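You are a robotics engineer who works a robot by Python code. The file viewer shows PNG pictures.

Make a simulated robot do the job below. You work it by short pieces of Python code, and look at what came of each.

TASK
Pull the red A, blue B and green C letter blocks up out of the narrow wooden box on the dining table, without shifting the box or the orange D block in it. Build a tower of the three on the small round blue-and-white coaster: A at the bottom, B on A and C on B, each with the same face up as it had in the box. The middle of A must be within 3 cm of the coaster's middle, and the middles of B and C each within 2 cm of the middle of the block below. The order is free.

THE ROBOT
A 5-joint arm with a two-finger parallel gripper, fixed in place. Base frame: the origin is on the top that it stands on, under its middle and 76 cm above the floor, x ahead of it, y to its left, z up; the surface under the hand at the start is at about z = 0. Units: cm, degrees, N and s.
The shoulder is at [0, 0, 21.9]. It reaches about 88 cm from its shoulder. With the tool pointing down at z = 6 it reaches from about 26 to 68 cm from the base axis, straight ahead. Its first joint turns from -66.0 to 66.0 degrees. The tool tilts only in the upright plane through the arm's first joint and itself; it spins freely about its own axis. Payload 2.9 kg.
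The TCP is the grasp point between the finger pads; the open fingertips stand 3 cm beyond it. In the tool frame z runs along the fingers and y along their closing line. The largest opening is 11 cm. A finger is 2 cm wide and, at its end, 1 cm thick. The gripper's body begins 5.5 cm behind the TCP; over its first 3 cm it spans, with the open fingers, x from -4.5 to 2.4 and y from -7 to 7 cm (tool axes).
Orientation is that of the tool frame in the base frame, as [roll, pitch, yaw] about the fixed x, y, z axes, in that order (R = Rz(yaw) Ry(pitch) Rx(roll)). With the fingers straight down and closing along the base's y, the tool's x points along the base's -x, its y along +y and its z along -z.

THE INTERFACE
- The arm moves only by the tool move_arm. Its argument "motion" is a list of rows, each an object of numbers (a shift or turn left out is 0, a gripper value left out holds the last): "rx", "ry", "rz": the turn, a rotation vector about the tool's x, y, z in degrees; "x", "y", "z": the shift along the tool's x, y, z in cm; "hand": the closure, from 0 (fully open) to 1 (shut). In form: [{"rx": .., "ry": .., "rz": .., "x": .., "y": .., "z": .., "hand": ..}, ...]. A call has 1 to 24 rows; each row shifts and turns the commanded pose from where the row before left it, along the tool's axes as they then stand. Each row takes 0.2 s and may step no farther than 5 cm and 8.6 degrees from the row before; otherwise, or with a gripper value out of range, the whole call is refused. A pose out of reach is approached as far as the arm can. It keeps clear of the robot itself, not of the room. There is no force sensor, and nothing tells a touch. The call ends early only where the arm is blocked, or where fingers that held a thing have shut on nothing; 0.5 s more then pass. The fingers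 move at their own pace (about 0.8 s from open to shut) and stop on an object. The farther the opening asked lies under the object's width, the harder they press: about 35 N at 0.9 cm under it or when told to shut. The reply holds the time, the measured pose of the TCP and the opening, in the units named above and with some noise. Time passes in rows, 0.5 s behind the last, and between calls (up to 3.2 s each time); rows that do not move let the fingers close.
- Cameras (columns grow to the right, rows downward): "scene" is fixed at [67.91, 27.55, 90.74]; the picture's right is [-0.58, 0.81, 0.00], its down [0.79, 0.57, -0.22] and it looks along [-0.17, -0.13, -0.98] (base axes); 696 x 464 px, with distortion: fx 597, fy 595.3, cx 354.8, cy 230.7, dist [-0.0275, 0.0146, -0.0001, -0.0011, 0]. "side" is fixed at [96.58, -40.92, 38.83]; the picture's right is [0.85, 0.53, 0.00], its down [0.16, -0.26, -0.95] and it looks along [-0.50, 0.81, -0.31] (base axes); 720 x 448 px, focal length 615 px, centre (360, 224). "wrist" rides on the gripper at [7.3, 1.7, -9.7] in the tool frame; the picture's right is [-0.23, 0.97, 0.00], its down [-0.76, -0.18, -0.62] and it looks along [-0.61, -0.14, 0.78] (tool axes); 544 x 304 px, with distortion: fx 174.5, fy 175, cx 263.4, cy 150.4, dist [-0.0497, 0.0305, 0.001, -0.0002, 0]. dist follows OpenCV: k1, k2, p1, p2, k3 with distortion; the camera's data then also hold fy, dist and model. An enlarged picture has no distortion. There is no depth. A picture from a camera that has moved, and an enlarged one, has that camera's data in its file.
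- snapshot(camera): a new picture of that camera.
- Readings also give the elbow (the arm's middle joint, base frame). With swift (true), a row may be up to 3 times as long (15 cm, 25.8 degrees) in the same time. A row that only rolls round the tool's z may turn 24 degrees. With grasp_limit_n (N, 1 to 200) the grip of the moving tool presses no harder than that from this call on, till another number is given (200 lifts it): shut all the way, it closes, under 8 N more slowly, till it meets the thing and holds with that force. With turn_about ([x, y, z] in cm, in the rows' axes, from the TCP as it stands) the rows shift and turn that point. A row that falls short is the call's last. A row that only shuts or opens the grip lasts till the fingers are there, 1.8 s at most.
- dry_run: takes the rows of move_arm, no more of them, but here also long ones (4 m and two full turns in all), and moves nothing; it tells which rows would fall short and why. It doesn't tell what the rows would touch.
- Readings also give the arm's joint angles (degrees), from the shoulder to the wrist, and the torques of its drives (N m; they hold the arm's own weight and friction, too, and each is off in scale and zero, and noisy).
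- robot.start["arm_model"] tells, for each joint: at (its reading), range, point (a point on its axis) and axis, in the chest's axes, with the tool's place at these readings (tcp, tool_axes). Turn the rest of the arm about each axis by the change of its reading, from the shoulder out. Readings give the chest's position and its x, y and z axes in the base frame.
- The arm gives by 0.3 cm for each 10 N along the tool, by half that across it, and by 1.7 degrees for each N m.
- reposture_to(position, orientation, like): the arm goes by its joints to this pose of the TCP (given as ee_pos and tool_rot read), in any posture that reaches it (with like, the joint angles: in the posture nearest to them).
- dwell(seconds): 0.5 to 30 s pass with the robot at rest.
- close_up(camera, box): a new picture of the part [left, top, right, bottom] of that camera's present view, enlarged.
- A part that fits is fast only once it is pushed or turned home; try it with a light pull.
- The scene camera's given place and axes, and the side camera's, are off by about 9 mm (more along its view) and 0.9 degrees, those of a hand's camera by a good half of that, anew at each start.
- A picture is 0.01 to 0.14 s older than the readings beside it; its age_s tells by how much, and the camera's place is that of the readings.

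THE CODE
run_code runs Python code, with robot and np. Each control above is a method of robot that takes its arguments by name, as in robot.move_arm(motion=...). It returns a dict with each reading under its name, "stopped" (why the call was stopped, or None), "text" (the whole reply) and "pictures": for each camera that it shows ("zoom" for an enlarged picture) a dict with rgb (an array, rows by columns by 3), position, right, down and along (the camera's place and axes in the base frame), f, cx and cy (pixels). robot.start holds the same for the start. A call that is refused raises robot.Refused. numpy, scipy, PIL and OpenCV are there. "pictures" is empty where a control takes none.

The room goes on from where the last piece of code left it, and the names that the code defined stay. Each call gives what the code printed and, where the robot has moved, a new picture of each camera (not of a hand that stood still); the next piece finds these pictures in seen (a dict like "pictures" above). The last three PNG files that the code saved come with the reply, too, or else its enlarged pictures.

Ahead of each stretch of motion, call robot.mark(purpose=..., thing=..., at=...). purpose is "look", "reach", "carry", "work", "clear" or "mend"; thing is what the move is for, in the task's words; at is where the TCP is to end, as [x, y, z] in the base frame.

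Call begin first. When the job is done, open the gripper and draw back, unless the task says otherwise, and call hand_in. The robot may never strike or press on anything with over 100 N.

Request:
begin()

```text
The code runs in /workdir/runs/start0.
t: 0.0
ee_pos: [30.15, 23.11, 25.35]
tool_rot: [-179.9, -0.1, -180.0]
width: 11.0
joint angles: [-37.5, 4.3, 0.0, 107.9, 0.0, 67.8, 37.5]
joint torques: [0.0, -7.34, -0.1, -5.45, 0.0, 0.03, 0.05]
elbow: [4.26, 3.13, 55.74]
chest position: [-0.05, -0.06, 21.92]
chest axes: [[1.0, 0.0, 0.0], [0.0, 1.0, 0.0], [0.0, 0.0, 1.0]]
at 0 s; pictures: scene, wrist, side
```

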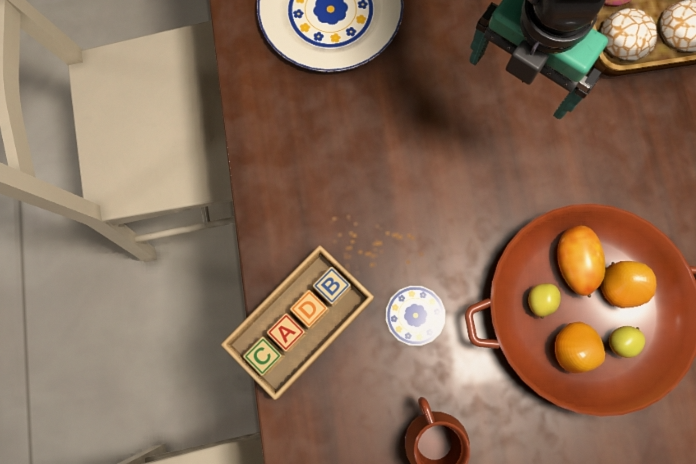

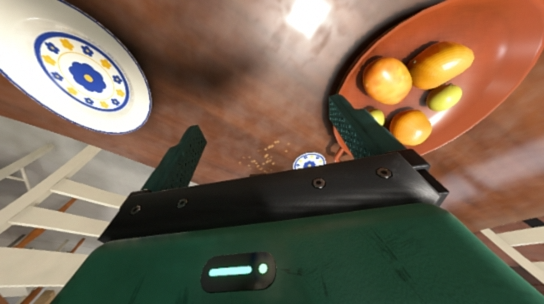

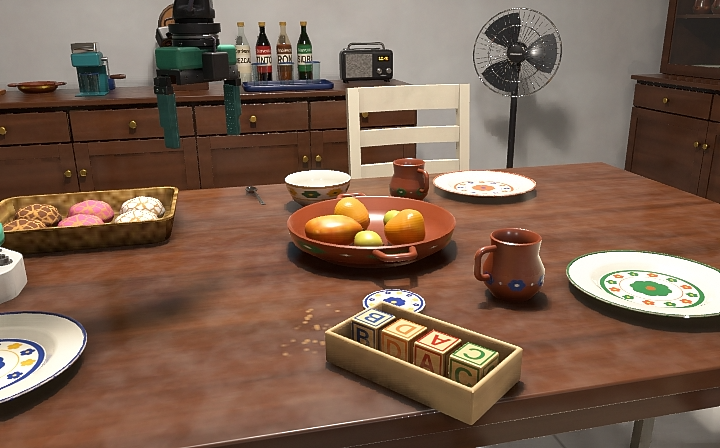

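```python
import pprint
s=robot.start
pprint.pprint({k:v for k,v in s.items() if k!='pictures'})
for k,p in s['pictures'].items(): print(k,{a:b for a,b in p.items() if a!='rgb'})
z1=robot.close_up(camera='scene',box=[210,235,390,410])
z2=robot.close_up(camera='side',box=[310,275,535,435])
z3=robot.close_up(camera='scene',box=[370,270,460,360])
for z in (z1,z2,z3):
    p=z['pictures']['zoom'];print(p['rgb'].shape,{a:b for a,b in p.items() if a!='rgb'})
```

```text
{'arm_model': {'at': [-37.52, 4.26, 0.0, 107.92, 0.0, 67.81, 37.49],
               'axis': [[0.0, 0.0, -1.0],
                        [-0.609, 0.7932, 0.0],
                        [0.0, 0.0, 0.0],
                        [-0.609, 0.7932, 0.0],
                        [0.0, 0.0, 0.0],
                        [-0.609, 0.7932, 0.0],
                        [0.0002, 0.0002, -1.0]],
               'point': [[0.0, 0.0, -11.9],
                         [0.0, 0.0, 0.0],
                         [0.6, 0.46, 10.17],
                         [4.3, 3.3, 33.69],
                         [13.17, 10.11, 32.28],
                         [30.15, 23.15, 23.55],
                         [30.15, 23.15, 16.95]],
               'range': [[-64.0, 64.0],
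                         [-84.0, 118.0],
                         [0.0, 0.0],
                         [2.0, 147.0],
                         [0.0, 0.0],
                         [-107.0, 124.0],
                         [-172.0, 172.0]],
               'slides': [False, False, False, False, False, False, False],
               'tcp': [30.15, 23.15, 3.45],
               'tool_axes': [[-1.0, -0.0004, -0.0002],
                             [-0.0004, 1.0, 0.0002],
                             [0.0002, 0.0002, -1.0]]},
 'chest axes': [[1.0, 0.0, 0.0], [0.0, 1.0, 0.0], [0.0, 0.0, 1.0]],
 'chest position': [-0.05, -0.06, 21.92],
 'ee_pos': [30.15, 23.11, 25.35],
 'elbow': [4.26, 3.13, 55.74],
 'joint angles': [-37.5, 4.3, 0.0, 107.9, 0.0, 67.8, 37.5],
 'joint torques': [0.0, -7.34, -0.1, -5.45, 0.0, 0.03, 0.05],
 'stopped': None,
 't': 0.0,
 'text': 't: 0.0\n'
         'ee_pos: [30.15, 23.11, 25.35]\n'
         'tool_rot: [-179.9, -0.1, -180.0]\n'
         'width: 11.0\n'
         'joint angles: [-37.5, 4.3, 0.0, 107.9, 0.0, 67.8, 37.5]\n'
         'joint torques: [0.0, -7.34, -0.1, -5.45, 0.0, 0.03, 0.05]\n'
         'elbow: [4.26, 3.13, 55.74]\n'
         'chest position: [-0.05, -0.06, 21.92]\n'
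         'chest axes: [[1.0, 0.0, 0.0], [0.0, 1.0, 0.0], [0.0, 0.0, 1.0]]',
 'tool_rot': [-179.9, -0.1, -180.0],
 'width': 11.0}
scene {'position': array([67.91, 27.55, 90.74]), 'right': array([-0.5835,  0.8121,  0.    ]), 'down': array([ 0.793 ,  0.5698, -0.2154]), 'along': array([-0.175 , -0.1257, -0.9765]), 'f': 597.0, 'cx': 354.8, 'cy': 230.7, 'fy': 595.3, 'dist': array([-0.0275,  0.0146, -0.0001, -0.0011,  0.    ]), 'model': 'radial', 'age_s': 0.03}
wrist {'position': array([22.77, 24.89, 35.08]), 'right': array([2.271e-01, 9.738e-01, 6.000e-04]), 'down': array([ 0.7623, -0.1782,  0.6221]), 'along': array([ 0.606 , -0.1409, -0.7829]), 'f': 174.5, 'cx': 263.4, 'cy': 150.4, 'fy': 175.0, 'dist': array([-0.0497,  0.0305,  0.001 , -0.0002,  0.    ]), 'model': 'radial', 'age_s': 0.029}
side {'position': array([ 96.58, -40.92,  38.83]), 'right': array([0.85  , 0.5267, 0.    ]), 'down': array([ 0.1639, -0.2645, -0.9503]), 'along': array([-0.5006,  0.8078, -0.3112]), 'f': 615.4, 'cx': 360.0, 'cy': 224.0, 'age_s': 0.046}
(460, 696, 3) {'position': array([67.91, 27.55, 90.74]), 'right': array([-0.5835,  0.8121,  0.    ]), 'down': array([ 0.793 ,  0.5698, -0.2154]), 'along': array([-0.175 , -0.1257, -0.9765]), 'f': 1558.1, 'cx': 491.2, 'cy': -11.3, 'age_s': 0.03}
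(448, 720, 3) {'position': array([ 96.58, -40.92,  38.83]), 'right': array([0.85  , 0.5267, 0.    ]), 'down': array([ 0.1639, -0.2645, -0.9503]), 'along': array([-0.5006,  0.8078, -0.3112]), 'f': 1723.2, 'cx': 185.0, 'cy': -142.8, 'age_s': 0.046}
(460, 696, 3) {'position': array([67.91, 27.55, 90.74]), 'right': array([-0.5835,  0.8121,  0.    ]), 'down': array([ 0.793 ,  0.5698, -0.2154]), 'along': array([-0.175 , -0.1257, -0.9765]), 'f': 3029.8, 'cx': 41.6, 'cy': -200.3, 'age_s': 0.03}
at 0 s; pictures: 002_zoom.png, 003_zoom.png, 004_zoom.png
```

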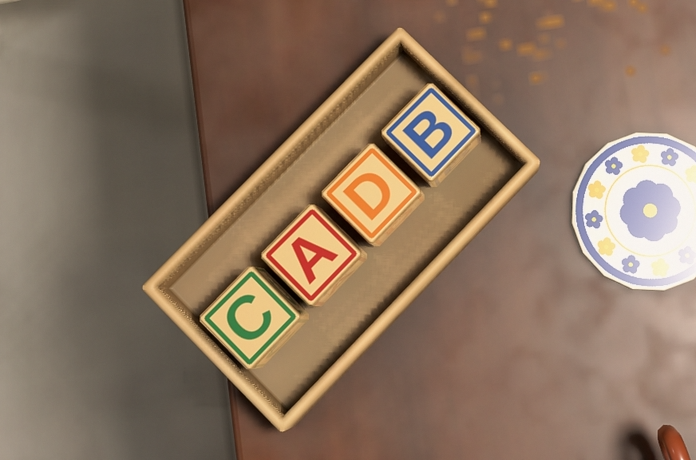

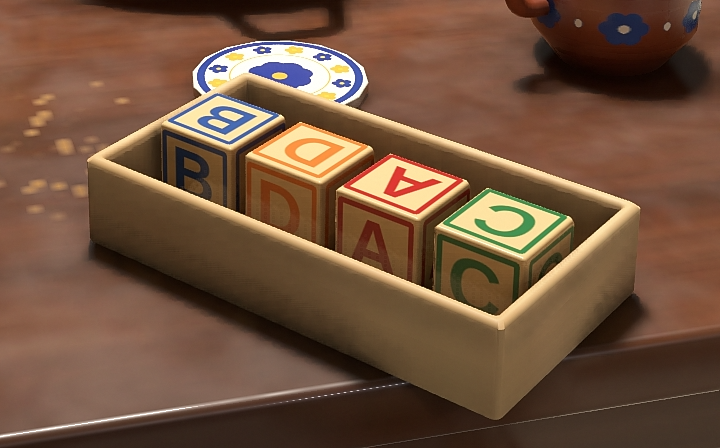

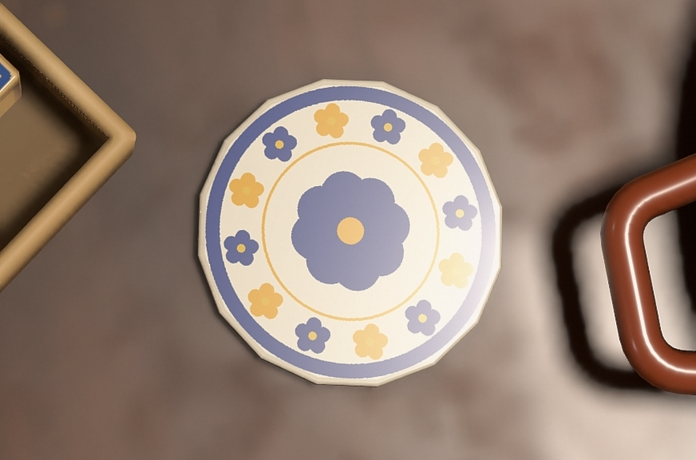

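```python
import cv2
from PIL import Image
from scipy.spatial.transform import Rotation as Rot
def ray(p,uv):
    K=np.array([[p['f'],0,p['cx']],[0,p.get('fy',p['f']),p['cy']],[0,0,1]])
    x=cv2.undistortPoints(np.array([[uv]],float),K,np.array(p.get('dist',np.zeros(5)),float))[0,0]
    d=np.array(p['right'])*x[0]+np.array(p['down'])*x[1]+np.array(p['along'])
    return np.array(p['position'],float),d/np.linalg.norm(d)
def onz(p,uv,z):
    o,d=ray(p,uv);return o+d*(z-o[2])/d[2]
def tri(*obs):
    A=np.zeros((3,3));b=np.zeros(3);rs=[]
    for p,uv in obs:
        o,d=ray(p,uv);M=np.eye(3)-np.outer(d,d);A+=M;b+=M@o;rs.append((o,M))
    x=np.linalg.solve(A,b)
    return x,[np.linalg.norm(M@(x-o)) for o,M in rs]
np.set_printoptions(precision=2,suppress=True)
Z1=z1['pictures']['zoom'];Z2=z2['pictures']['zoom'];Z3=z3['pictures']['zoom']
for n,a,b in [('c1',(401,29),(88,160)),('c2',(539,162),(246,73)),('c3',(282,431),(640,207)),('c4',(143,288),(501,325)),('B',(431,131),(223,119)),('D',(371,193),(310,152)),('A',(311,254),(403,183)),('C',(250,316),(504,220)),('coaster',(650,211),(280,75))]:
    print(n,*tri((Z1,a),(Z2,b)))
g1=robot.close_up(camera='scene',box=[455,5,625,125])['pictures']['zoom']
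g2=robot.close_up(camera='side',box=[120,40,280,160])['pictures']['zoom']
g3=robot.close_up(camera='wrist',box=[150,80,400,200])['pictures']['zoom']
```

```text
c1 [57.44 13.63  3.13] [np.float64(0.33489857856833416), np.float64(0.3348985785683312)]
c2 [59.09 24.44  3.34] [np.float64(0.3629709240813616), np.float64(0.3629709240813618)]
c3 [79.14 21.54  3.46] [np.float64(0.4417179618976295), np.float64(0.44171796189765733)]
c4 [77.53 10.73  3.41] [np.float64(0.4018625575234518), np.float64(0.4018625575234133)]
B [61.27 18.57  3.99] [np.float64(0.36749837524087714), np.float64(0.3674983752408684)]
D [65.99 17.89  3.97] [np.float64(0.36368827405376464), np.float64(0.36368827405376)]
A [70.62 17.22  4.13] [np.float64(0.38912163614129336), np.float64(0.38912163614130524)]
C [75.25 16.54  4.15] [np.float64(0.4247983645495522), np.float64(0.42479836454955977)]
coaster [57.32 31.16  0.08] [np.float64(0.363534875097848), np.float64(0.3635348750978563)]
at 0 s; pictures: 005_zoom.png, 006_zoom.png, 007_zoom.png
```

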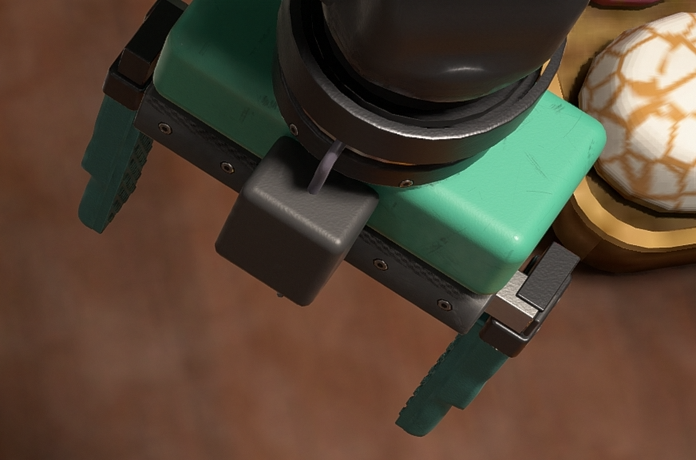

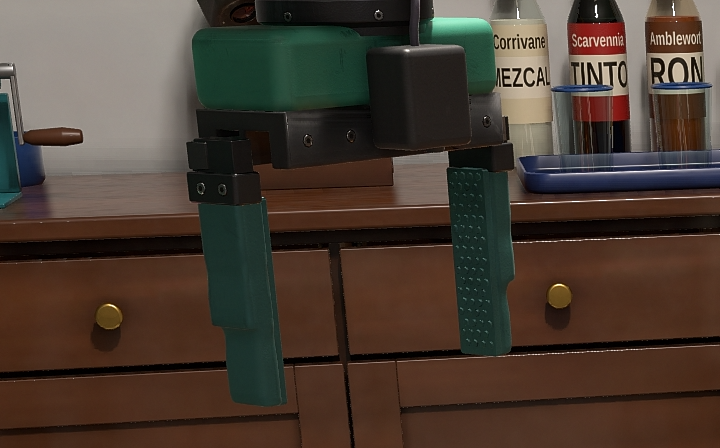

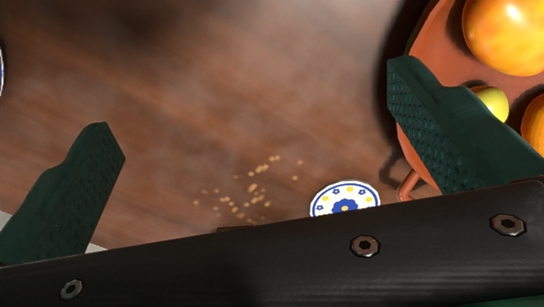

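```python
def zoom(cam,c,w):
    asp={'scene':464/696,'side':448/720,'wrist':304/544}[cam]
    h=w*asp
    return robot.close_up(camera=cam,box=[int(c[0]-w/2),int(c[1]-h/2),int(c[0]+w/2),int(c[1]+h/2)])['pictures']['zoom']
def proj(p,X):
    X=np.atleast_2d(np.array(X,float));R=np.array([p['right'],p['down'],p['along']],float)
    c=(X-np.array(p['position']))@R.T
    K=np.array([[p['f'],0,p['cx']],[0,p.get('fy',p['f']),p['cy']],[0,0,1]])
    return cv2.projectPoints(c,np.zeros(3),np.zeros(3),K,np.array(p.get('dist',np.zeros(5)),float))[0][:,0]
a1=zoom('scene',(325,285),130)
a2=zoom('scene',(270,357),135)
b1=zoom('side',(385,335),130)
for p in (a1,a2,b1):print(p['f'],p['cx'],p['cy'])
tcp=np.array([30.15,23.11,25.35])
for sy in(-1,1):
  for sx in (-1,1):
    for yy in (5.5,6.5):
      X=tcp+[sx,sy*yy,-3];print(sx,sy*yy,proj(g1,X),proj(g2,X),proj(g3,X))
```

```text
3141.3 504.7 -54.3
3021.6 780.6 -412.8
3403.9 221.7 -387.2
-1 -5.5 [[ 82.3  208.57]] [[251.   396.99]] [[105.03 132.48]]
-1 -6.5 [[ 57.21 192.57]] [[230.14 401.37]] [[ 82.22 137.32]]
1 -5.5 [[ 49.13 253.38]] [[288.56 402.43]] [[126.2  171.09]]
1 -6.5 [[ 23.98 237.23]] [[267.81 406.91]] [[104.91 175.22]]
-1 5.5 [[363.92 388.14]] [[457.07 353.77]] [[387.91  72.58]]
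-1 6.5 [[390.05 404.8 ]] [[473.91 350.23]] [[416.92  66.44]]
1 5.5 [[331.47 434.65]] [[493.28 358.23]] [[387.73 120.3 ]]
1 6.5 [[357.67 451.47]] [[509.99 354.62]] [[414.3  115.14]]
at 0 s; pictures: 008_zoom.png, 009_zoom.png, 010_zoom.png
```

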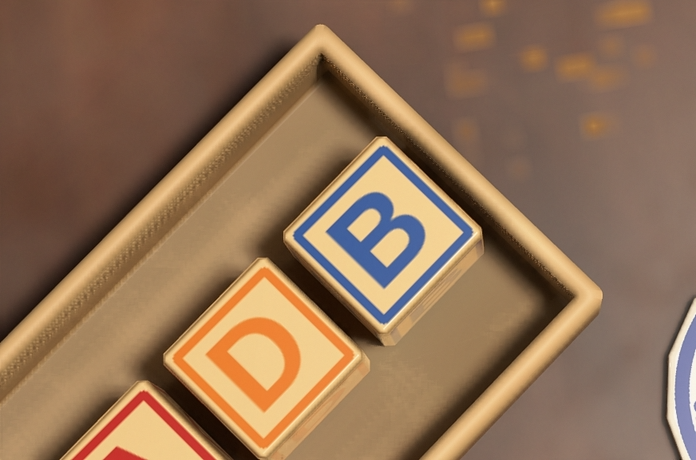

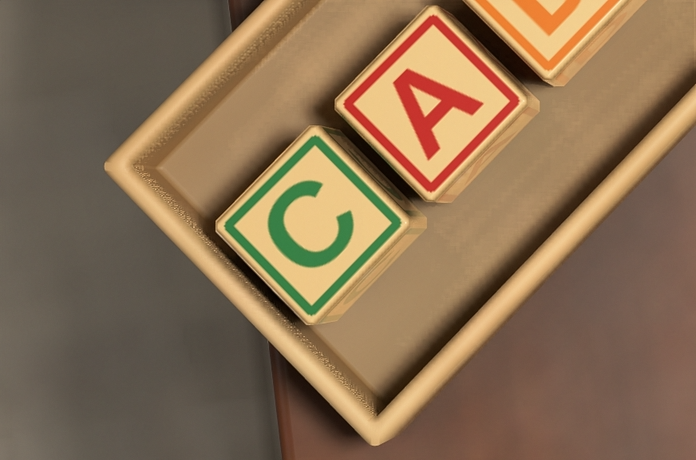

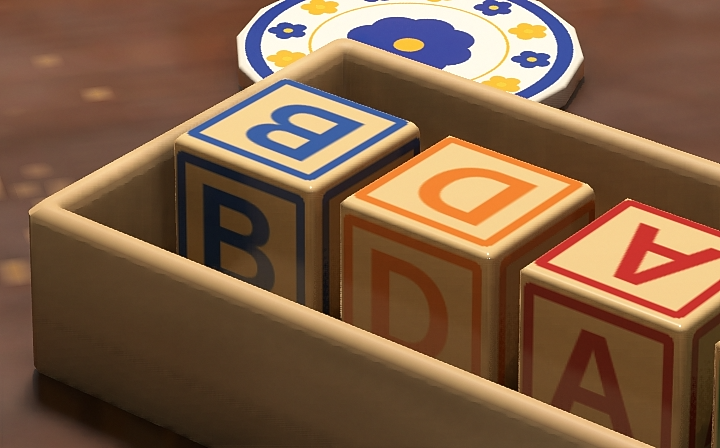

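```python
b2=zoom('side',(465,378),150)
b3=zoom('side',(394,301),120)
b4=zoom('side',(60,355),120)
for p in (b2,b3,b4):print(p['f'],p['cx'],p['cy'])
```

```text
2954.1 -144.0 -512.8
3676.2 156.9 -233.0
3676.2 2150.4 -555.5
at 0 s; pictures: 011_zoom.png, 012_zoom.png, 013_zoom.png
```

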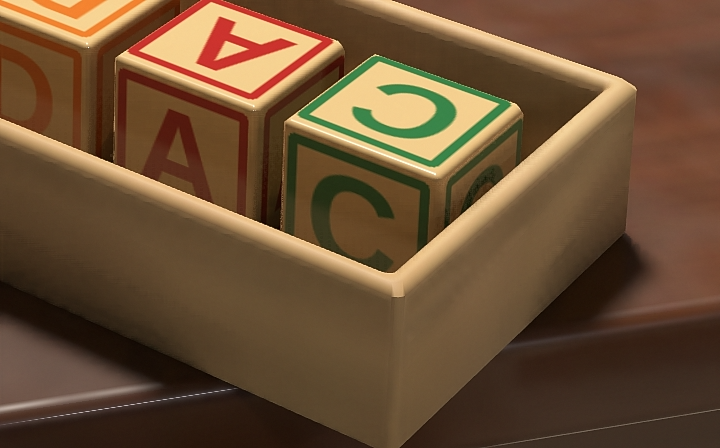

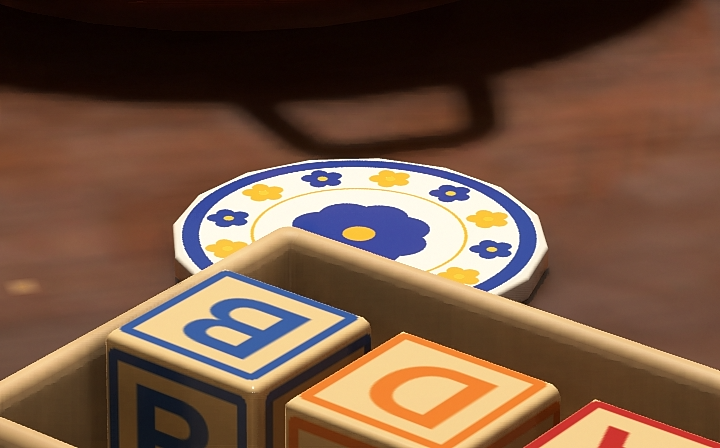

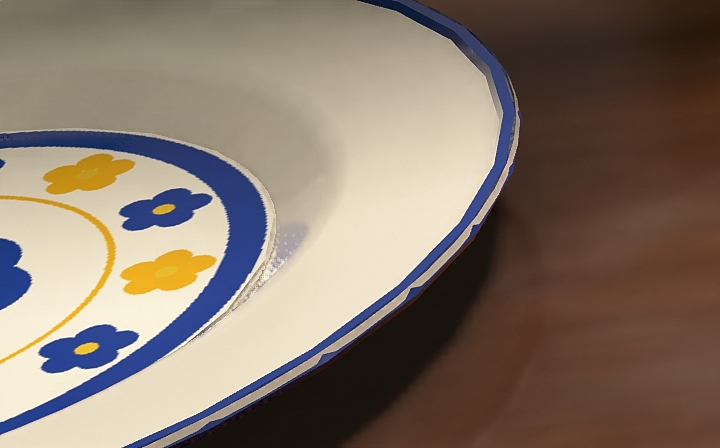

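```python
a3=zoom('scene',(331,40),118)
w1=zoom('wrist',(85,75),130)
w2=zoom('wrist',(285,155),100)
for p in (a3,w1,w2):print(p['f'],p['cx'],p['cy'],p['position'],p['rgb'].shape)
```

```text
3435.9 484.9 1336.5 [67.91 27.55 90.74] (460, 696, 3)
708.4 991.4 465.2 [22.77 24.89 35.08] (307, 544, 3)
943.0 153.8 131.4 [22.77 24.89 35.08] (307, 544, 3)
at 0 s; pictures: 014_zoom.png, 015_zoom.png, 016_zoom.png
```

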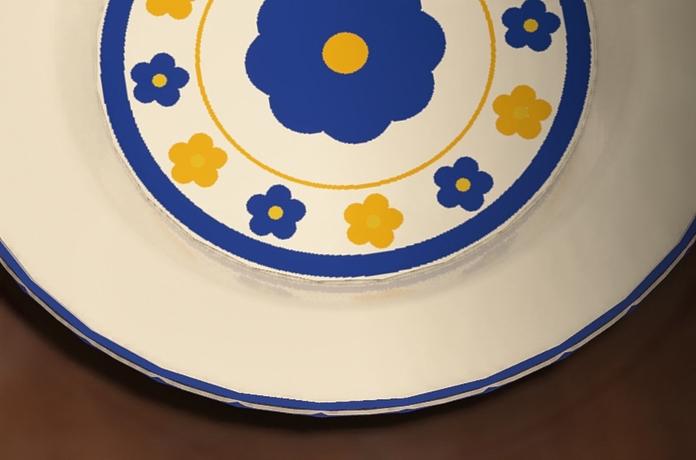

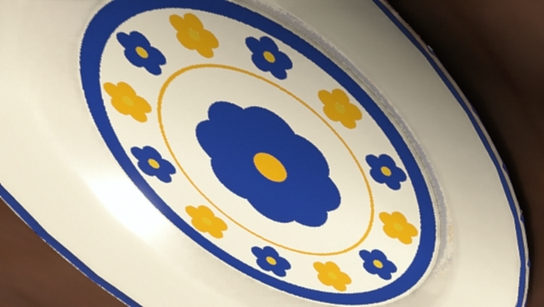

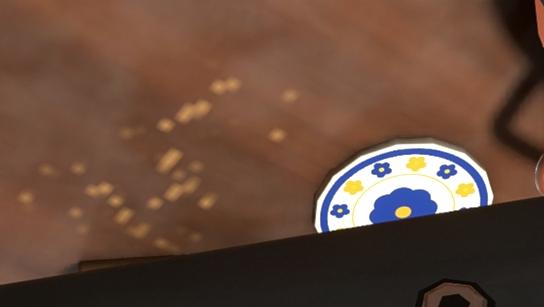

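```python
a4=zoom('scene',(500,50),116)
a5=zoom('scene',(570,90),116)
b5=zoom('side',(200,115),120)
for p in (a4,a5,b5):print(p['f'],p['cx'],p['cy'])
```

```text
3504.6 -509.7 1301.8
3500.9 -922.7 1065.2
3676.2 1315.7 878.1
at 0 s; pictures: 017_zoom.png, 018_zoom.png, 019_zoom.png
```

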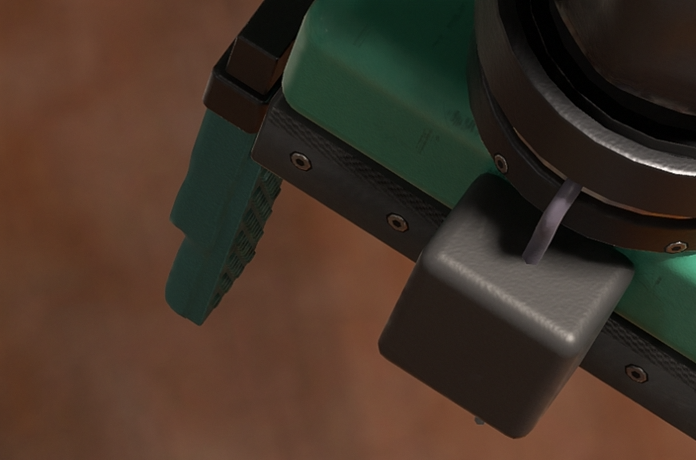

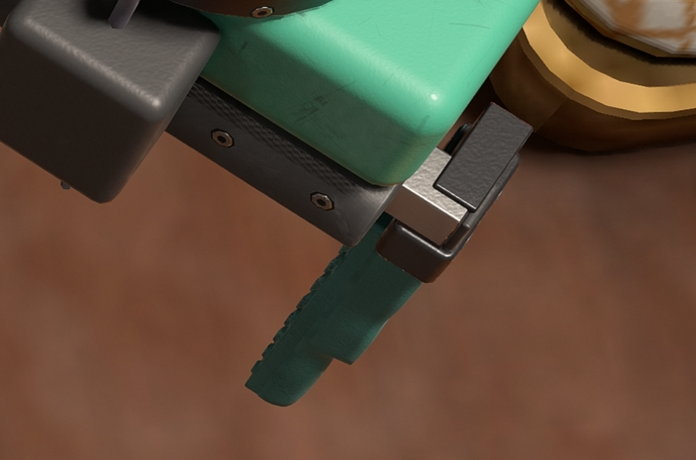

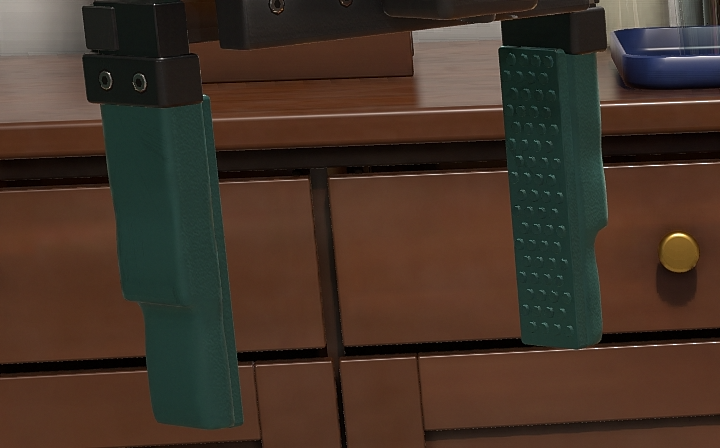

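```python
from scipy.optimize import least_squares
from scipy.ndimage import map_coordinates
def refine_quad(p,q,half=7):
    # centre line of the coloured frame: darkest line across each side
    im=p['rgb'].astype(float);q=np.array(q,float);lines=[]
    for i in range(4):
        a,b=q[i],q[(i+1)%4];t=(b-a)/np.linalg.norm(b-a);n=np.array([-t[1],t[0]])
        if n@(q.mean(0)-a)<0:n=-n
        pts=[]
        for s_ in np.linspace(.18,.82,25):
            c=a+(b-a)*s_;o=np.arange(-half,half+.01,.25);P=c+o[:,None]*n
            v=np.stack([map_coordinates(im[...,k],[P[:,1],P[:,0]],order=1) for k in range(3)],1)
            ref=v[len(o)//2]
            d=np.linalg.norm(v-ref,axis=1);th=0.5*min(d[:len(o)//2].max(),d[len(o)//2:].max())
            j=k=len(o)//2
            while j>0 and d[j]<th:j-=1
            while k<len(o)-1 and d[k]<th:k+=1
            pts.append(c+n*(o[j]+o[k])/2)
        l=cv2.fitLine(np.array(pts,np.float32),cv2.DIST_HUBER,0,.01,.01).ravel();lines.append(l)
    out=[]
    for i in range(4):
        l1,l2=lines[i-1],lines[i]
        s_=np.linalg.solve(np.array([l1[:2],-l2[:2]]).T,l2[2:]-l1[2:]);out.append(l1[2:]+l1[:2]*s_[0])
    return np.array(out)
# corner order: (-u,-v),(-u,+v),(+u,+v),(+u,-v)
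Q={'B':[(a1,[(383,147),(472,232),(385,323),(295,236)]),(b1,[(192,133),(289,83),(404,124),(308,176)])],
   'D':[(a1,[(263,268),(353,355),(263,447),(173,358)]),(b1,[(358,194),(450,140),(578,184),(486,244)])],
   'A':[(a2,[(432,16),(520,100),(432,190),(346,104)]),(b2,[(132,51),(208,-1),(330,40),(254,96)])],
   'C':[(a2,[(315,137),(401,223),(313,313),(226,227)]),(b2,[(302,114),(377,58),(509,104),(436,163)])]}
feats={}
for n,ob in Q.items():
    rr=[(p,refine_quad(p,q)) for p,q in ob]
    for (p,r),(p_,q) in zip(rr,ob): print(n,(r-np.array(q)).ravel())
    for i in range(4): feats[n+str(i)]=[(p,r[i]) for p,r in rr]
def match(name,pref,pts,z,others):
    for i,uv in enumerate(pts):
        X=onz(pref,uv,z)+np.array([1.2,-1.5,0])*OFF;ob=[(pref,uv)]
        for p,c in others:
            pr=proj(p,X)[0];print(name,i,pr)
OFF=1
match('pl',a3,[(345,52),(159,80),(275,212),(463,184),(530,25)],0.8,[(b4,0),(w1,0)])
match('co',Z3,[(350,231),(279,144),(388,126),(459,213),(422,318),(312,335),(241,248)],0.6,[(b3,0),(w2,0)])
match('cr',a1,[(596,125),(622,14)],0,[(b1,0),(w2,0)])
```

```text
B [-0.09  1.64 -2.8  -0.21 -1.61 -2.77  1.07 -0.86]
B [-3.93 -1.68  2.81 -0.17 -0.4  -2.08  1.03  1.9 ]
D [ 0.98  2.13 -2.85 -0.32  0.08 -2.56  2.7   0.04]
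D [ 0.07  0.87  0.49 -1.32 -0.46 -0.23 -0.13 -0.14]
A [ 0.79  1.87 -4.43  0.48 -1.48 -1.7   0.5  -0.43]
A [-1.06 -0.27  1.02 -1.26 -1.26  0.38 -2.46  0.88]
C [-0.25  1.42 -3.56 -0.69 -1.95 -1.35  1.21 -1.54]
C [-0.37  0.27 -0.19 -0.67 -2.76 -0.81 -3.53  1.58]
pl 0 [-193.75  282.95]
pl 0 [236.84 166.64]
pl 1 [-301.23  437.74]
pl 1 [241.18 263.65]
pl 2 [ 30.48 327.57]
pl 2 [351.94 267.58]
pl 3 [111.83 187.02]
pl 3 [357.89 171.3 ]
pl 4 [-99.16 148.68]
pl 4 [232.46  51.42]
co 0 [343.95 244.81]
co 0 [399.82 225.44]
co 1 [244.87 286.22]
co 1 [335.42 223.42]
co 2 [210.58 227.11]
co 2 [377.93 181.95]
co 3 [307.49 188.74]
co 3 [444.47 184.4 ]
co 4 [437.1 205.3]
co 4 [463.65 227.12]
co 5 [476.95 262.65]
co 5 [419.45 264.9 ]
co 6 [381.66 304.75]
co 6 [358.01 263.27]
cr 0 [101.36 204.36]
cr 0 [200.   213.12]
cr 1 [-36.87 193.32]
cr 1 [161.68 172.15]
at 0 s; pictures: none, as the robot has not moved
```

```python
for p in (Z1,Z3,g1,a1,a2,a3,a4,a5):p['cam']='scene'
for p in (Z2,g2,b1,b2,b3,b4,b5):p['cam']='side'
for p in (g3,w1,w2):p['cam']='wrist'
def zoom(cam,c,w):
    asp={'scene':464/696,'side':448/720,'wrist':304/544}[cam]
    h=w*asp
    p=robot.close_up(camera=cam,box=[int(c[0]-w/2),int(c[1]-h/2),int(c[0]+w/2),int(c[1]+h/2)])['pictures']['zoom'];p['cam']=cam;return p
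feats.update({
'pl0':[(a3,(345,52)),(w1,(269,167))],'pl1':[(a3,(159,80)),(w1,(271,261))],
'pl2':[(a3,(275,212)),(b4,(87,349)),(w1,(378,264))],'pl3':[(a3,(463,184)),(b4,(164,209)),(w1,(386,171))],'pl4':[(a3,(530,25)),(w1,(269,57))],
'co0':[(Z3,(350,231)),(b3,(358,233)),(w2,(403,212))],'co1':[(Z3,(279,144)),(w2,(340,211))],
'co2':[(Z3,(388,126)),(b3,(228,218)),(w2,(381,169))],'co3':[(Z3,(459,213)),(b3,(322,179)),(w2,(447,171))],
'co4':[(Z3,(422,318)),(b3,(450,193))],'co5':[(Z3,(312,335)),(b3,(491,249))],
'cr0':[(a1,(596,125)),(w2,(207,201))],'cr1':[(a1,(622,14)),(w2,(169,160))],
'sc0':[(a4,(300,160)),(g2,(307,139))],'sc1':[(a4,(397,222)),(g2,(351,135))],'sc3':[(a5,(321,201)),(g2,(488,122))]})
hw=0.88
known=[(tcp+[hw,-5.5,-3],[(a4,(201,325)),(b5,(243,425)),(g3,(125,157))]),
(tcp+[-hw,-5.5,-3],[(g3,(105,122))]),
(tcp+[hw,5.5,-3],[(a5,(245,386)),(b5,(573,348)),(g3,(387,106))]),
(tcp+[-hw,5.5,-3],[(b5,(522,343)),(g3,(388,59))])]
CI={'scene':0,'side':1,'wrist':2}
cal=np.zeros(18)
def corr(p,c=None):
    c=(cal if c is None else c)[CI[p['cam']]*6:][:6]
    R=np.array([p['right'],p['down'],p['along']],float).T
    R2=R@Rot.from_rotvec(np.radians(c[3:])).as_matrix()
    q=dict(p);q['position']=np.array(p['position'])+R@c[:3];q['right'],q['down'],q['along']=R2.T;return q
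def solve(extra=None):
    global cal,PT
    names=list(feats);X0=np.array([tri(*[(corr(p),uv) for p,uv in feats[n]])[0] for n in names])
    def res(v):
        c=v[:18];X=dict(zip(names,v[18:].reshape(-1,3)));r=[];cache={}
        def C(p):
            if id(p) not in cache:cache[id(p)]=corr(p,c)
            return cache[id(p)]
        r+=list(c/np.array([.55,.55,.9,.6,.6,.6]*2+[.3,.3,.5,.35,.35,.35]))
        for n in names:
            for p,uv in feats[n]: r+=list((proj(C(p),X[n])[0]-uv)/(1.0 if p['cam']=='wrist' else 1.5)/(2 if n[:2]=='cr' else 1))
        for P,ob in known:
            for p,uv in ob: r+=list((proj(C(p),P)[0]-uv)/(2.5 if p['cam']=='wrist' else 5))
        for pre,sg in (('ABCD',.03),):
            zz=np.array([X[n][2] for n in names if n[0] in pre]);r+=list((zz-zz.mean())/sg)
        for pre in('co','pl'):
            zz=np.array([X[n][2] for n in names if n[:2]==pre]);r+=list((zz-zz.mean())/.03)
        r+=[X[n][2]/.15 for n in names if n[:2]=='cr']
        r+=[(X['sc0'][0]-X['sc3'][0])/.05,(X['sc0'][2]-X['sc3'][2])/.05,((X['sc0'][1]+X['sc3'][1])/2-23.11)/.1]
        if extra:r+=extra(X,C)
        return np.array(r)
    o=least_squares(res,np.r_[cal,X0.ravel()]);cal=o.x[:18];PT=dict(zip(names,o.x[18:].reshape(-1,3)))
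    cov=np.linalg.inv(o.jac.T@o.jac);sd=np.sqrt(np.diag(cov))
    print('cost',o.cost,len(o.fun),'max',np.abs(o.fun).max());print(cal.reshape(3,6));print('sd A0',sd[18:].reshape(-1,3)[names.index('A0')])
    for n in 'BDAC':
        q=np.array([PT[n+str(i)] for i in range(4)]);u=q[2]+q[3]-q[0]-q[1];v=q[1]+q[2]-q[0]-q[3]
        print(n,q.mean(0),np.degrees([np.arctan2(u[1],u[0]),np.arctan2(-v[0],v[1])]),np.linalg.norm(u)/2,np.linalg.norm(v)/2)
    for n in ('co0','pl0','cr0','cr1','sc0','sc1','sc3'):print(n,PT[n])
    for P,ob in known: print([ (p['cam'],(proj(corr(p),P)[0]-uv)) for p,uv in ob])
solve()
```

```text
cost 16.86982921250943 206 max 2.108048044486395
[[-0.24 -0.51  1.63 -0.48 -0.8  -0.24]
 [ 0.12  0.14  0.9  -0.01 -0.32  0.57]
 [ 0.04  0.56 -0.14  0.13 -0.08  0.02]]
sd A0 [0.19 0.15 0.11]
B [61.88 17.45  4.61] [-8.44 -8.92] 3.291917157658091 3.3223940892106985
D [66.41 16.81  4.61] [-8.3  -7.87] 3.3118755721020032 3.291035991555488
A [70.96 16.18  4.62] [-8.3  -7.88] 3.3164349398314337 3.29386861086958
C [75.5  15.55  4.61] [-8.32 -7.88] 3.3098108009680427 3.2902717790167224
co0 [57.92 29.64  0.67]
pl0 [ 24.79 -10.56   0.6 ]
cr0 [55.48 20.02  0.03]
cr1 [52.4  18.74  0.01]
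sc0 [32.47 18.5  31.76]
sc1 [32.48 20.58 31.76]
sc3 [32.49 27.67 31.75]
[('scene', array([ 4.25, -0.56])), ('side', array([ 0.19, -2.37])), ('wrist', array([ 0.79, -0.1 ]))]
[('wrist', array([2.39, 0.39]))]
[('scene', array([-0.95, -5.77])), ('side', array([0.99, 0.88])), ('wrist', array([-1.08, -1.37]))]
[('side', array([0.69, 0.2 ])), ('wrist', array([-2.16,  3.03]))]
at 0 s; pictures: none, as the robot has not moved
```

```python
ang=np.radians(-7.95);U=np.array([np.cos(ang),np.sin(ang),0]);V=np.array([-np.sin(ang),np.cos(ang),0]);Zv=np.array([0,0,1.])
BL={n:np.mean([PT[n+str(i)] for i in range(4)],0) for n in 'ABCD'}
O=np.mean(list(BL.values()),0)*[1,1,0]
def tobox(X):X=np.array(X)-O;return np.stack([X@U,X@V,X[...,2]],-1)
def rect(p,z,sc=40,ur=(-12.5,12.5),vr=(-7,7)):
    us=np.arange(ur[0],ur[1],1/sc);vs=np.arange(vr[1],vr[0],-1/sc);uu,vv=np.meshgrid(us,vs)
    X=O+uu[...,None]*U+vv[...,None]*V+Zv*z;m=proj(corr(p),X.reshape(-1,3)).reshape(*uu.shape,2).astype(np.float32)
    im=cv2.remap(p['rgb'],m[...,0],m[...,1],cv2.INTER_CUBIC);g=im.copy()
    for u in range(int(ur[0]),int(ur[1])+1):
        x=int((u-ur[0])*sc);cv2.line(g,(x,0),(x,im.shape[0]),(0,255,255),1);cv2.putText(im,str(u),(x,12),0,.4,(255,255,255))
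    for v in range(int(vr[0]),int(vr[1])+1):
        y=int((vr[1]-v)*sc);cv2.line(g,(0,y),(im.shape[1],y),(0,255,255),1);cv2.putText(im,str(v),(0,y),0,.4,(255,255,255))
    return cv2.addWeighted(im,.75,g,.25,0)
Image.fromarray(rect(Z1,4.4)).save('r1.png')
def wire(im,p,ur,vr,zr,col):
    P=np.array([O+U*u+V*v+Zv*z for u in ur for v in vr for z in zr]);q=proj(corr(p),P)
    for i in range(8):
        for b in(1,2,4):
            if not i&b:cv2.line(im,tuple(np.int32(q[i]*16)),tuple(np.int32(q[i|b]*16)),col,1,cv2.LINE_AA,4)
for n,ob in {'o1':[(a1,(320,24)),(b1,(29,212))],'o3':[(a2,(376,446)),(b2,(637,90))],'o4':[(a2,(104,167)),(b2,(398,296))],'i3':[(a2,(375,415)),(b2,(604,90))],'i4':[(a2,(135,167)),(b2,(391,273))],'i2':[(a1,(573,295)),(b1,(343,55))]}.items():
    x,e=tri(*[(corr(p),uv) for p,uv in ob]);print(n,tobox(x),np.array(e))
print(tobox(onz(corr(b1),(34,370),0)),tobox(onz(corr(b2),(627,232),0)),tobox(onz(corr(Z2),(499,420),0)))
ims=[]
for p in (Z2,b2,a2):
    im=p['rgb'].copy()
    for n in 'ABCD':
        c=tobox(BL[n]);wire(im,p,(c[0]-2,c[0]+2),(c[1]-2,c[1]+2),(0.6,4.6),(0,255,255))
    ims.append(im)
Image.fromarray(ims[1]).save('r2.png');Image.fromarray(ims[2]).save('r3.png')
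```

```text
o1 [-9.86 -5.43  3.83] [0.01 0.01]
o3 [9.9  5.42 3.76] [0.01 0.01]
o4 [ 9.91 -5.4   3.83] [0.02 0.02]
i3 [9.35 4.82 3.83] [0.02 0.02]
i4 [ 9.34 -4.77  3.82] [0.01 0.01]
i2 [-9.33  4.78  3.83] [0.01 0.01]
[-9.87 -5.42  0.  ] [9.94 5.45 0.  ] [ 9.91 -5.26  0.  ]
at 0 s; pictures: r1.png, r2.png, r3.png
```

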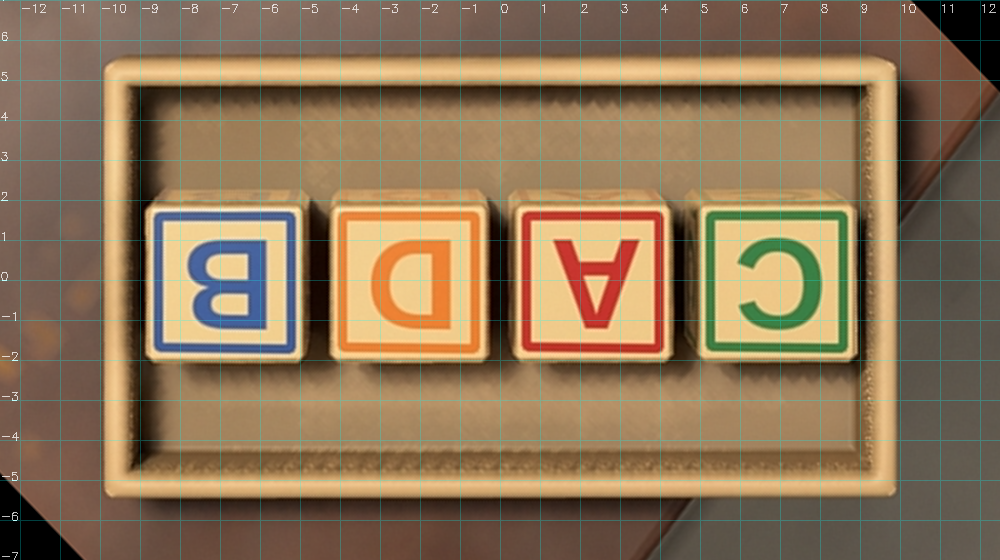

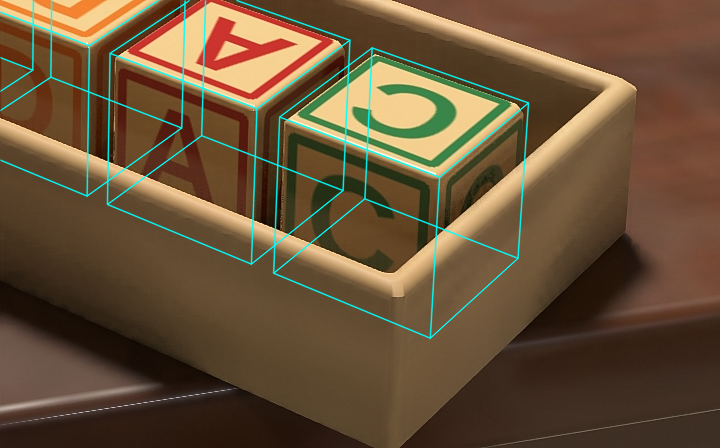

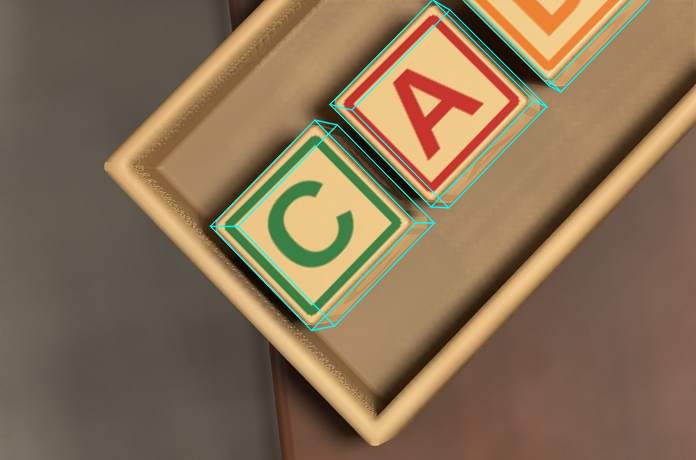

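```python
def Rtool(p,tilt,yaw):
    # tool axis leans outward by tilt in the arm's plane; closing line's ground trace is at yaw+90
    az=np.arctan2(p[1],p[0]);t=np.radians(tilt);y=np.radians(yaw)
    z=np.array([np.sin(t)*np.cos(az),np.sin(t)*np.sin(az),-np.cos(t)])
    u=np.array([np.cos(y),np.sin(y),0]);Y=np.cross(u,z);Y/=np.linalg.norm(Y)
    return np.array([np.cross(Y,z),Y,z]).T
def wristd(p,tilt):
    w=np.array(p)-20.1*Rtool(p,tilt,0)[:,2];return np.linalg.norm(w-[0,0,21.9])
def tcp_for(pt,d,tilt):
    R=Rtool(pt,tilt,0);return np.array(pt)-d*R[:,2]
def fingerpts(w):
    P=[]
    for s_ in(-1,1):
        for z in np.arange(3,-4.1,-.2):
            th=1.0 if z>0.05 else 1.6
            for x in np.linspace(-1,1,7):
                for y in(0,th/2,th):P.append([x,s_*(w/2+y),z])
    return np.array(P)
def boxd(P,lo,hi):
    q=np.maximum(np.array(lo)-P,P-np.array(hi));return (np.linalg.norm(np.maximum(q,0),axis=1)+np.minimum(q.max(1),0)).min()
def clear(p,R,w,n):
    P=tobox(p+fingerpts(w)@R.T);c=tobox(BL[n]);h=len(P)//2
    lo,hi=[c[0]-2,c[1]-2,.6],[c[0]+2,c[1]+2,4.6]
    return np.array([boxd(P[:h],lo,hi),boxd(P[h:],lo,hi),boxd(P,[-10,-5.4,0],[10,-4.8,4]),boxd(P,[-10,4.8,0],[10,5.4,4]),min(boxd(P,[9.3,-5,0],[9.9,5,4]),boxd(P,[-9.9,-5,0],[-9.3,5,4])),P[:,2].min()-.6]),(P[P[:,2]<4.6][:,0].min()-c[0],P[P[:,2]<4.6][:,0].max()-c[0])
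YAW=-7.95
for n,tl in(('A',14.5),('C',26.5),('B',0)):
  for dv in(0,-.1,.1):
    pt=BL[n]*[1,1,0]+Zv*3.1+V*dv;p=tcp_for(pt,1.9,tl);R=Rtool(p,tl,YAW)
    print(n,dv,p,round(wristd(p,tl),2),np.degrees(np.arcsin(R[2,1])).round(1),*clear(p,R,5.7,n))
cmd=dict(p=np.array([30.15,23.15,25.35]),tilt=0.,yaw=0.,w=11.);cmd['R']=Rtool(cmd['p'],0,0)
from scipy.interpolate import BSpline
def path(ctrl,vmax=3.6,wmax=6.,nmin=3):
    # ctrl rows: x,y,z,tilt,yaw,width ; B-spline from the present pose, eased at both ends
    C=np.vstack([np.r_[cmd['p'],cmd['tilt'],cmd['yaw'],cmd['w']],np.array(ctrl,float)]);k=min(2,len(C)-1)
    kn=np.r_[[0]*k,np.linspace(0,1,len(C)-k+1),[1]*k];S=BSpline(kn,C,k)(np.linspace(0,1,600))
    d=np.diff(S,axis=0);L=np.r_[0,np.cumsum(np.maximum(np.linalg.norm(d[:,:3],axis=1)/vmax,np.linalg.norm(d[:,3:5],axis=1)/wmax)+1e-9)]
    n=max(nmin,int(np.ceil(L[-1]*1.35)));t=(np.arange(n)+.5)/n;v=np.minimum(1,np.minimum(t,1-t)/.26);s_=np.cumsum(v)/v.sum()*L[-1]
    return np.array([np.interp(s_,L,S[:,i]) for i in range(6)]).T
def rows_of(W,hand=True):
    p,R=cmd['p'],cmd['R'];rows=[]
    for w in W:
        R2=Rtool(w[:3],w[3],w[4]);t=R.T@(w[:3]-p);r=np.degrees(Rot.from_matrix(R.T@R2).as_rotvec())
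        row=dict(zip(('x','y','z','rx','ry','rz'),map(float,np.r_[t,r])))
        if hand:row['hand']=float(np.clip(1-w[5]/11,0,1))
        rows.append(row);p,R=w[:3],R2
    return rows
def meas(r):return np.array(r['ee_pos']),Rot.from_euler('xyz',r['tool_rot'],degrees=True).as_matrix()
def go(W,hand=True,pre=[],post=[],**kw):
    global last
    r=robot.move_arm(motion=pre+rows_of(W,hand)+post,**kw);w=W[-1]
    cmd.update(p=w[:3].copy(),tilt=w[3],yaw=w[4],w=w[5],R=Rtool(w[:3],w[3],w[4]));last=r
    p,R=meas(r);print(r['text']);print('stopped',r['stopped'],'err',p-cmd['p'],np.degrees(Rot.from_matrix(R@cmd['R'].T).as_rotvec()));return r
tA=14.5;gA=tcp_for(BL['A']*[1,1,0]+Zv*3.1,1.9,tA);RA=Rtool(gA,tA,YAW);preA=gA-4.3*RA[:,2]
W=path([np.r_[preA-12*RA[:,2],tA,YAW,5.7],np.r_[preA,tA,YAW,5.7]]);print(W)
print(robot.dry_run(motion=rows_of(np.vstack([W,np.r_[gA,tA,YAW,5.7],np.r_[gA+[0,0,5],tA,YAW,5.7]])))['text'],wristd(gA+[0,0,5],tA))
```

```text
A 0 [70.49 16.07  4.94] 67.32 5.2 [0.72 0.72 0.37 0.85 5.78 0.85] (np.float64(-1.4637635790259154), np.float64(1.2296952825563467))
A -0.1 [70.48 15.98  4.94] 67.28 5.2 [0.82 0.62 0.32 0.95 5.78 0.85] (np.float64(-1.463975616508001), np.float64(1.2297932712027548))
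A 0.1 [70.51 16.17  4.94] 67.35 5.3 [0.62 0.82 0.44 0.75 5.78 0.85] (np.float64(-1.46355101642895), np.float64(1.2295970435984516))
C 0 [74.67 15.38  4.8 ] 67.28 9.5 [0.58 0.63 0.14 0.76 1.05 0.47] (np.float64(-2.1264417525864303), np.float64(1.369763951847169))
C -0.1 [74.66 15.28  4.8 ] 67.24 9.5 [0.68 0.53 0.04 0.86 1.05 0.47] (np.float64(-2.126886626568595), np.float64(1.369880178950364))
C 0.1 [74.69 15.48  4.8 ] 67.31 9.5 [0.48 0.73 0.24 0.66 1.05 0.46] (np.float64(-2.1259956913346034), np.float64(1.369647381465386))
B 0 [61.88 17.45  5.  ] 64.38 0.0 [0.85 0.85 0.95 0.95 1.43 1.4 ] (np.float64(-1.0000000000000018), np.float64(1.0000000000000027))
B -0.1 [61.87 17.35  5.  ] 64.34 0.0 [0.95 0.75 0.85 1.05 1.43 1.4 ] (np.float64(-1.0000000000000027), np.float64(1.0000000000000027))
B 0.1 [61.9  17.55  5.  ] 64.42 0.0 [0.75 0.95 1.05 0.85 1.43 1.4 ] (np.float64(-1.0000000000000009), np.float64(1.0000000000000036))
[[30.54 23.06 25.3   0.16 -0.09 10.94]
 [31.71 22.81 25.15  0.62 -0.34 10.77]
 [33.67 22.38 24.87  1.4  -0.77 10.49]
 [36.4  21.79 24.46  2.48 -1.36 10.09]
 [39.84 21.05 23.89  3.84 -2.11  9.6 ]
 [43.27 20.32 23.24  5.19 -2.84  9.1 ]
 [46.69 19.61 22.5   6.52 -3.57  8.62]
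 [50.08 18.91 21.65  7.83 -4.29  8.14]
 [53.44 18.24 20.67  9.11 -4.99  7.67]
 [56.76 17.59 19.53 10.36 -5.68  7.21]
 [60.   16.99 18.16 11.55 -6.33  6.78]
 [63.11 16.46 16.5  12.66 -6.94  6.37]
 [65.96 16.03 14.41 13.62 -7.47  6.02]
 [67.87 15.82 12.35 14.19 -7.78  5.81]
 [68.9  15.78 10.62 14.44 -7.91  5.72]
 [69.34 15.82  9.49 14.5  -7.95  5.7 ]
 [69.44 15.84  9.1  14.5  -7.95  5.7 ]]
every row is in reach 67.68661427897317
at 0 s; pictures: scene, wrist, side
```

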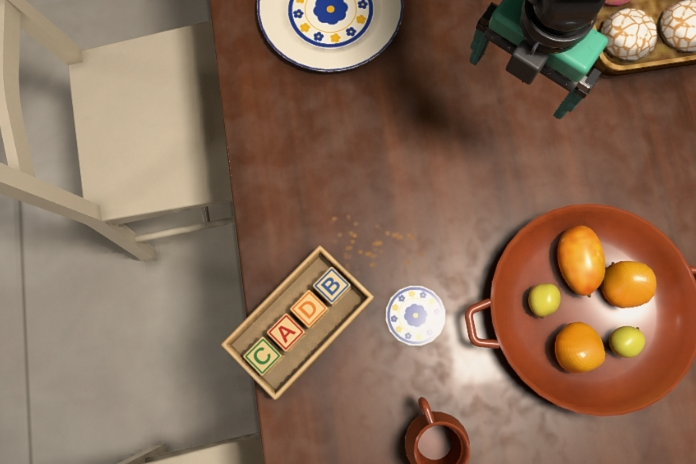

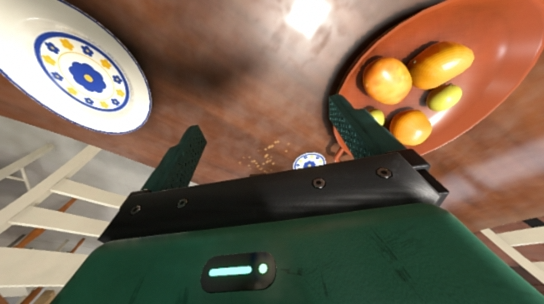

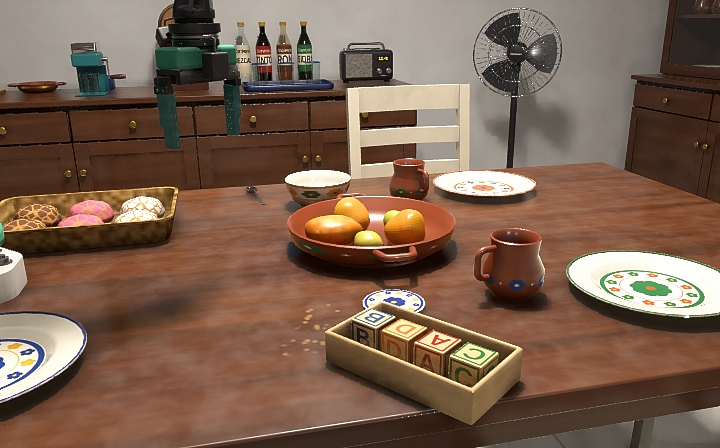

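```python
W[:,5]=np.interp(np.arange(len(W)),[2,10],[11,5.7])
robot.mark(purpose='reach',thing='red A block',at=gA.tolist())
r=go(W)
c1=zoom('side',(435,320),150)
c2=zoom('wrist',(270,120),200)
c3=zoom('scene',(285,330),170)
p,R=meas(r)
for sy in(-1,1):
  for sx in(-1,1):
    X=p+R@[sx*hw,sy*r['width']/2,3];print(sx,sy,proj(corr(c1),X),proj(corr(c2),X))
for n in 'AD':print(n,proj(corr(c2),[PT[n+str(i)] for i in range(4)]))
```

```text
t: 4.1
ee_pos: [69.46, 15.75, 9.05]
tool_rot: [174.7, 13.3, 171.1]
width: 5.68
joint angles: [-12.8, 66.8, 0.0, 35.1, 0.0, 63.8, 21.1]
joint torques: [-0.08, -17.33, -0.19, -5.76, 0.05, -0.33, 0.04]
elbow: [31.38, 7.14, 32.54]
joints allow a turn about the tool's z of: [150.0, -190.0]
chest position: [-0.05, -0.06, 21.92]
chest axes: [[1.0, 0.0, 0.0], [0.0, 1.0, 0.0], [0.0, 0.0, 1.0]]
stopped None err [ 0.02 -0.09 -0.05] [-0.06  0.19  0.29]
-1 -1 [[301.94 322.28]] [[174.29 202.23]]
1 -1 [[239.58 314.56]] [[155.73 157.14]]
-1 1 [[437.18 210.94]] [[342.   168.54]]
1 1 [[376.03 205.52]] [[335.17 118.21]]
A [[199.79 121.51]
 [297.36  94.26]
 [310.46 168.23]
 [225.61 190.78]]
D [[143.2  -23.44]
 [269.52 -62.63]
 [290.92  58.55]
 [185.61  88.92]]
at 4 s; pictures: scene, wrist, side, 023_zoom.png, 024_zoom.png, 025_zoom.png
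```

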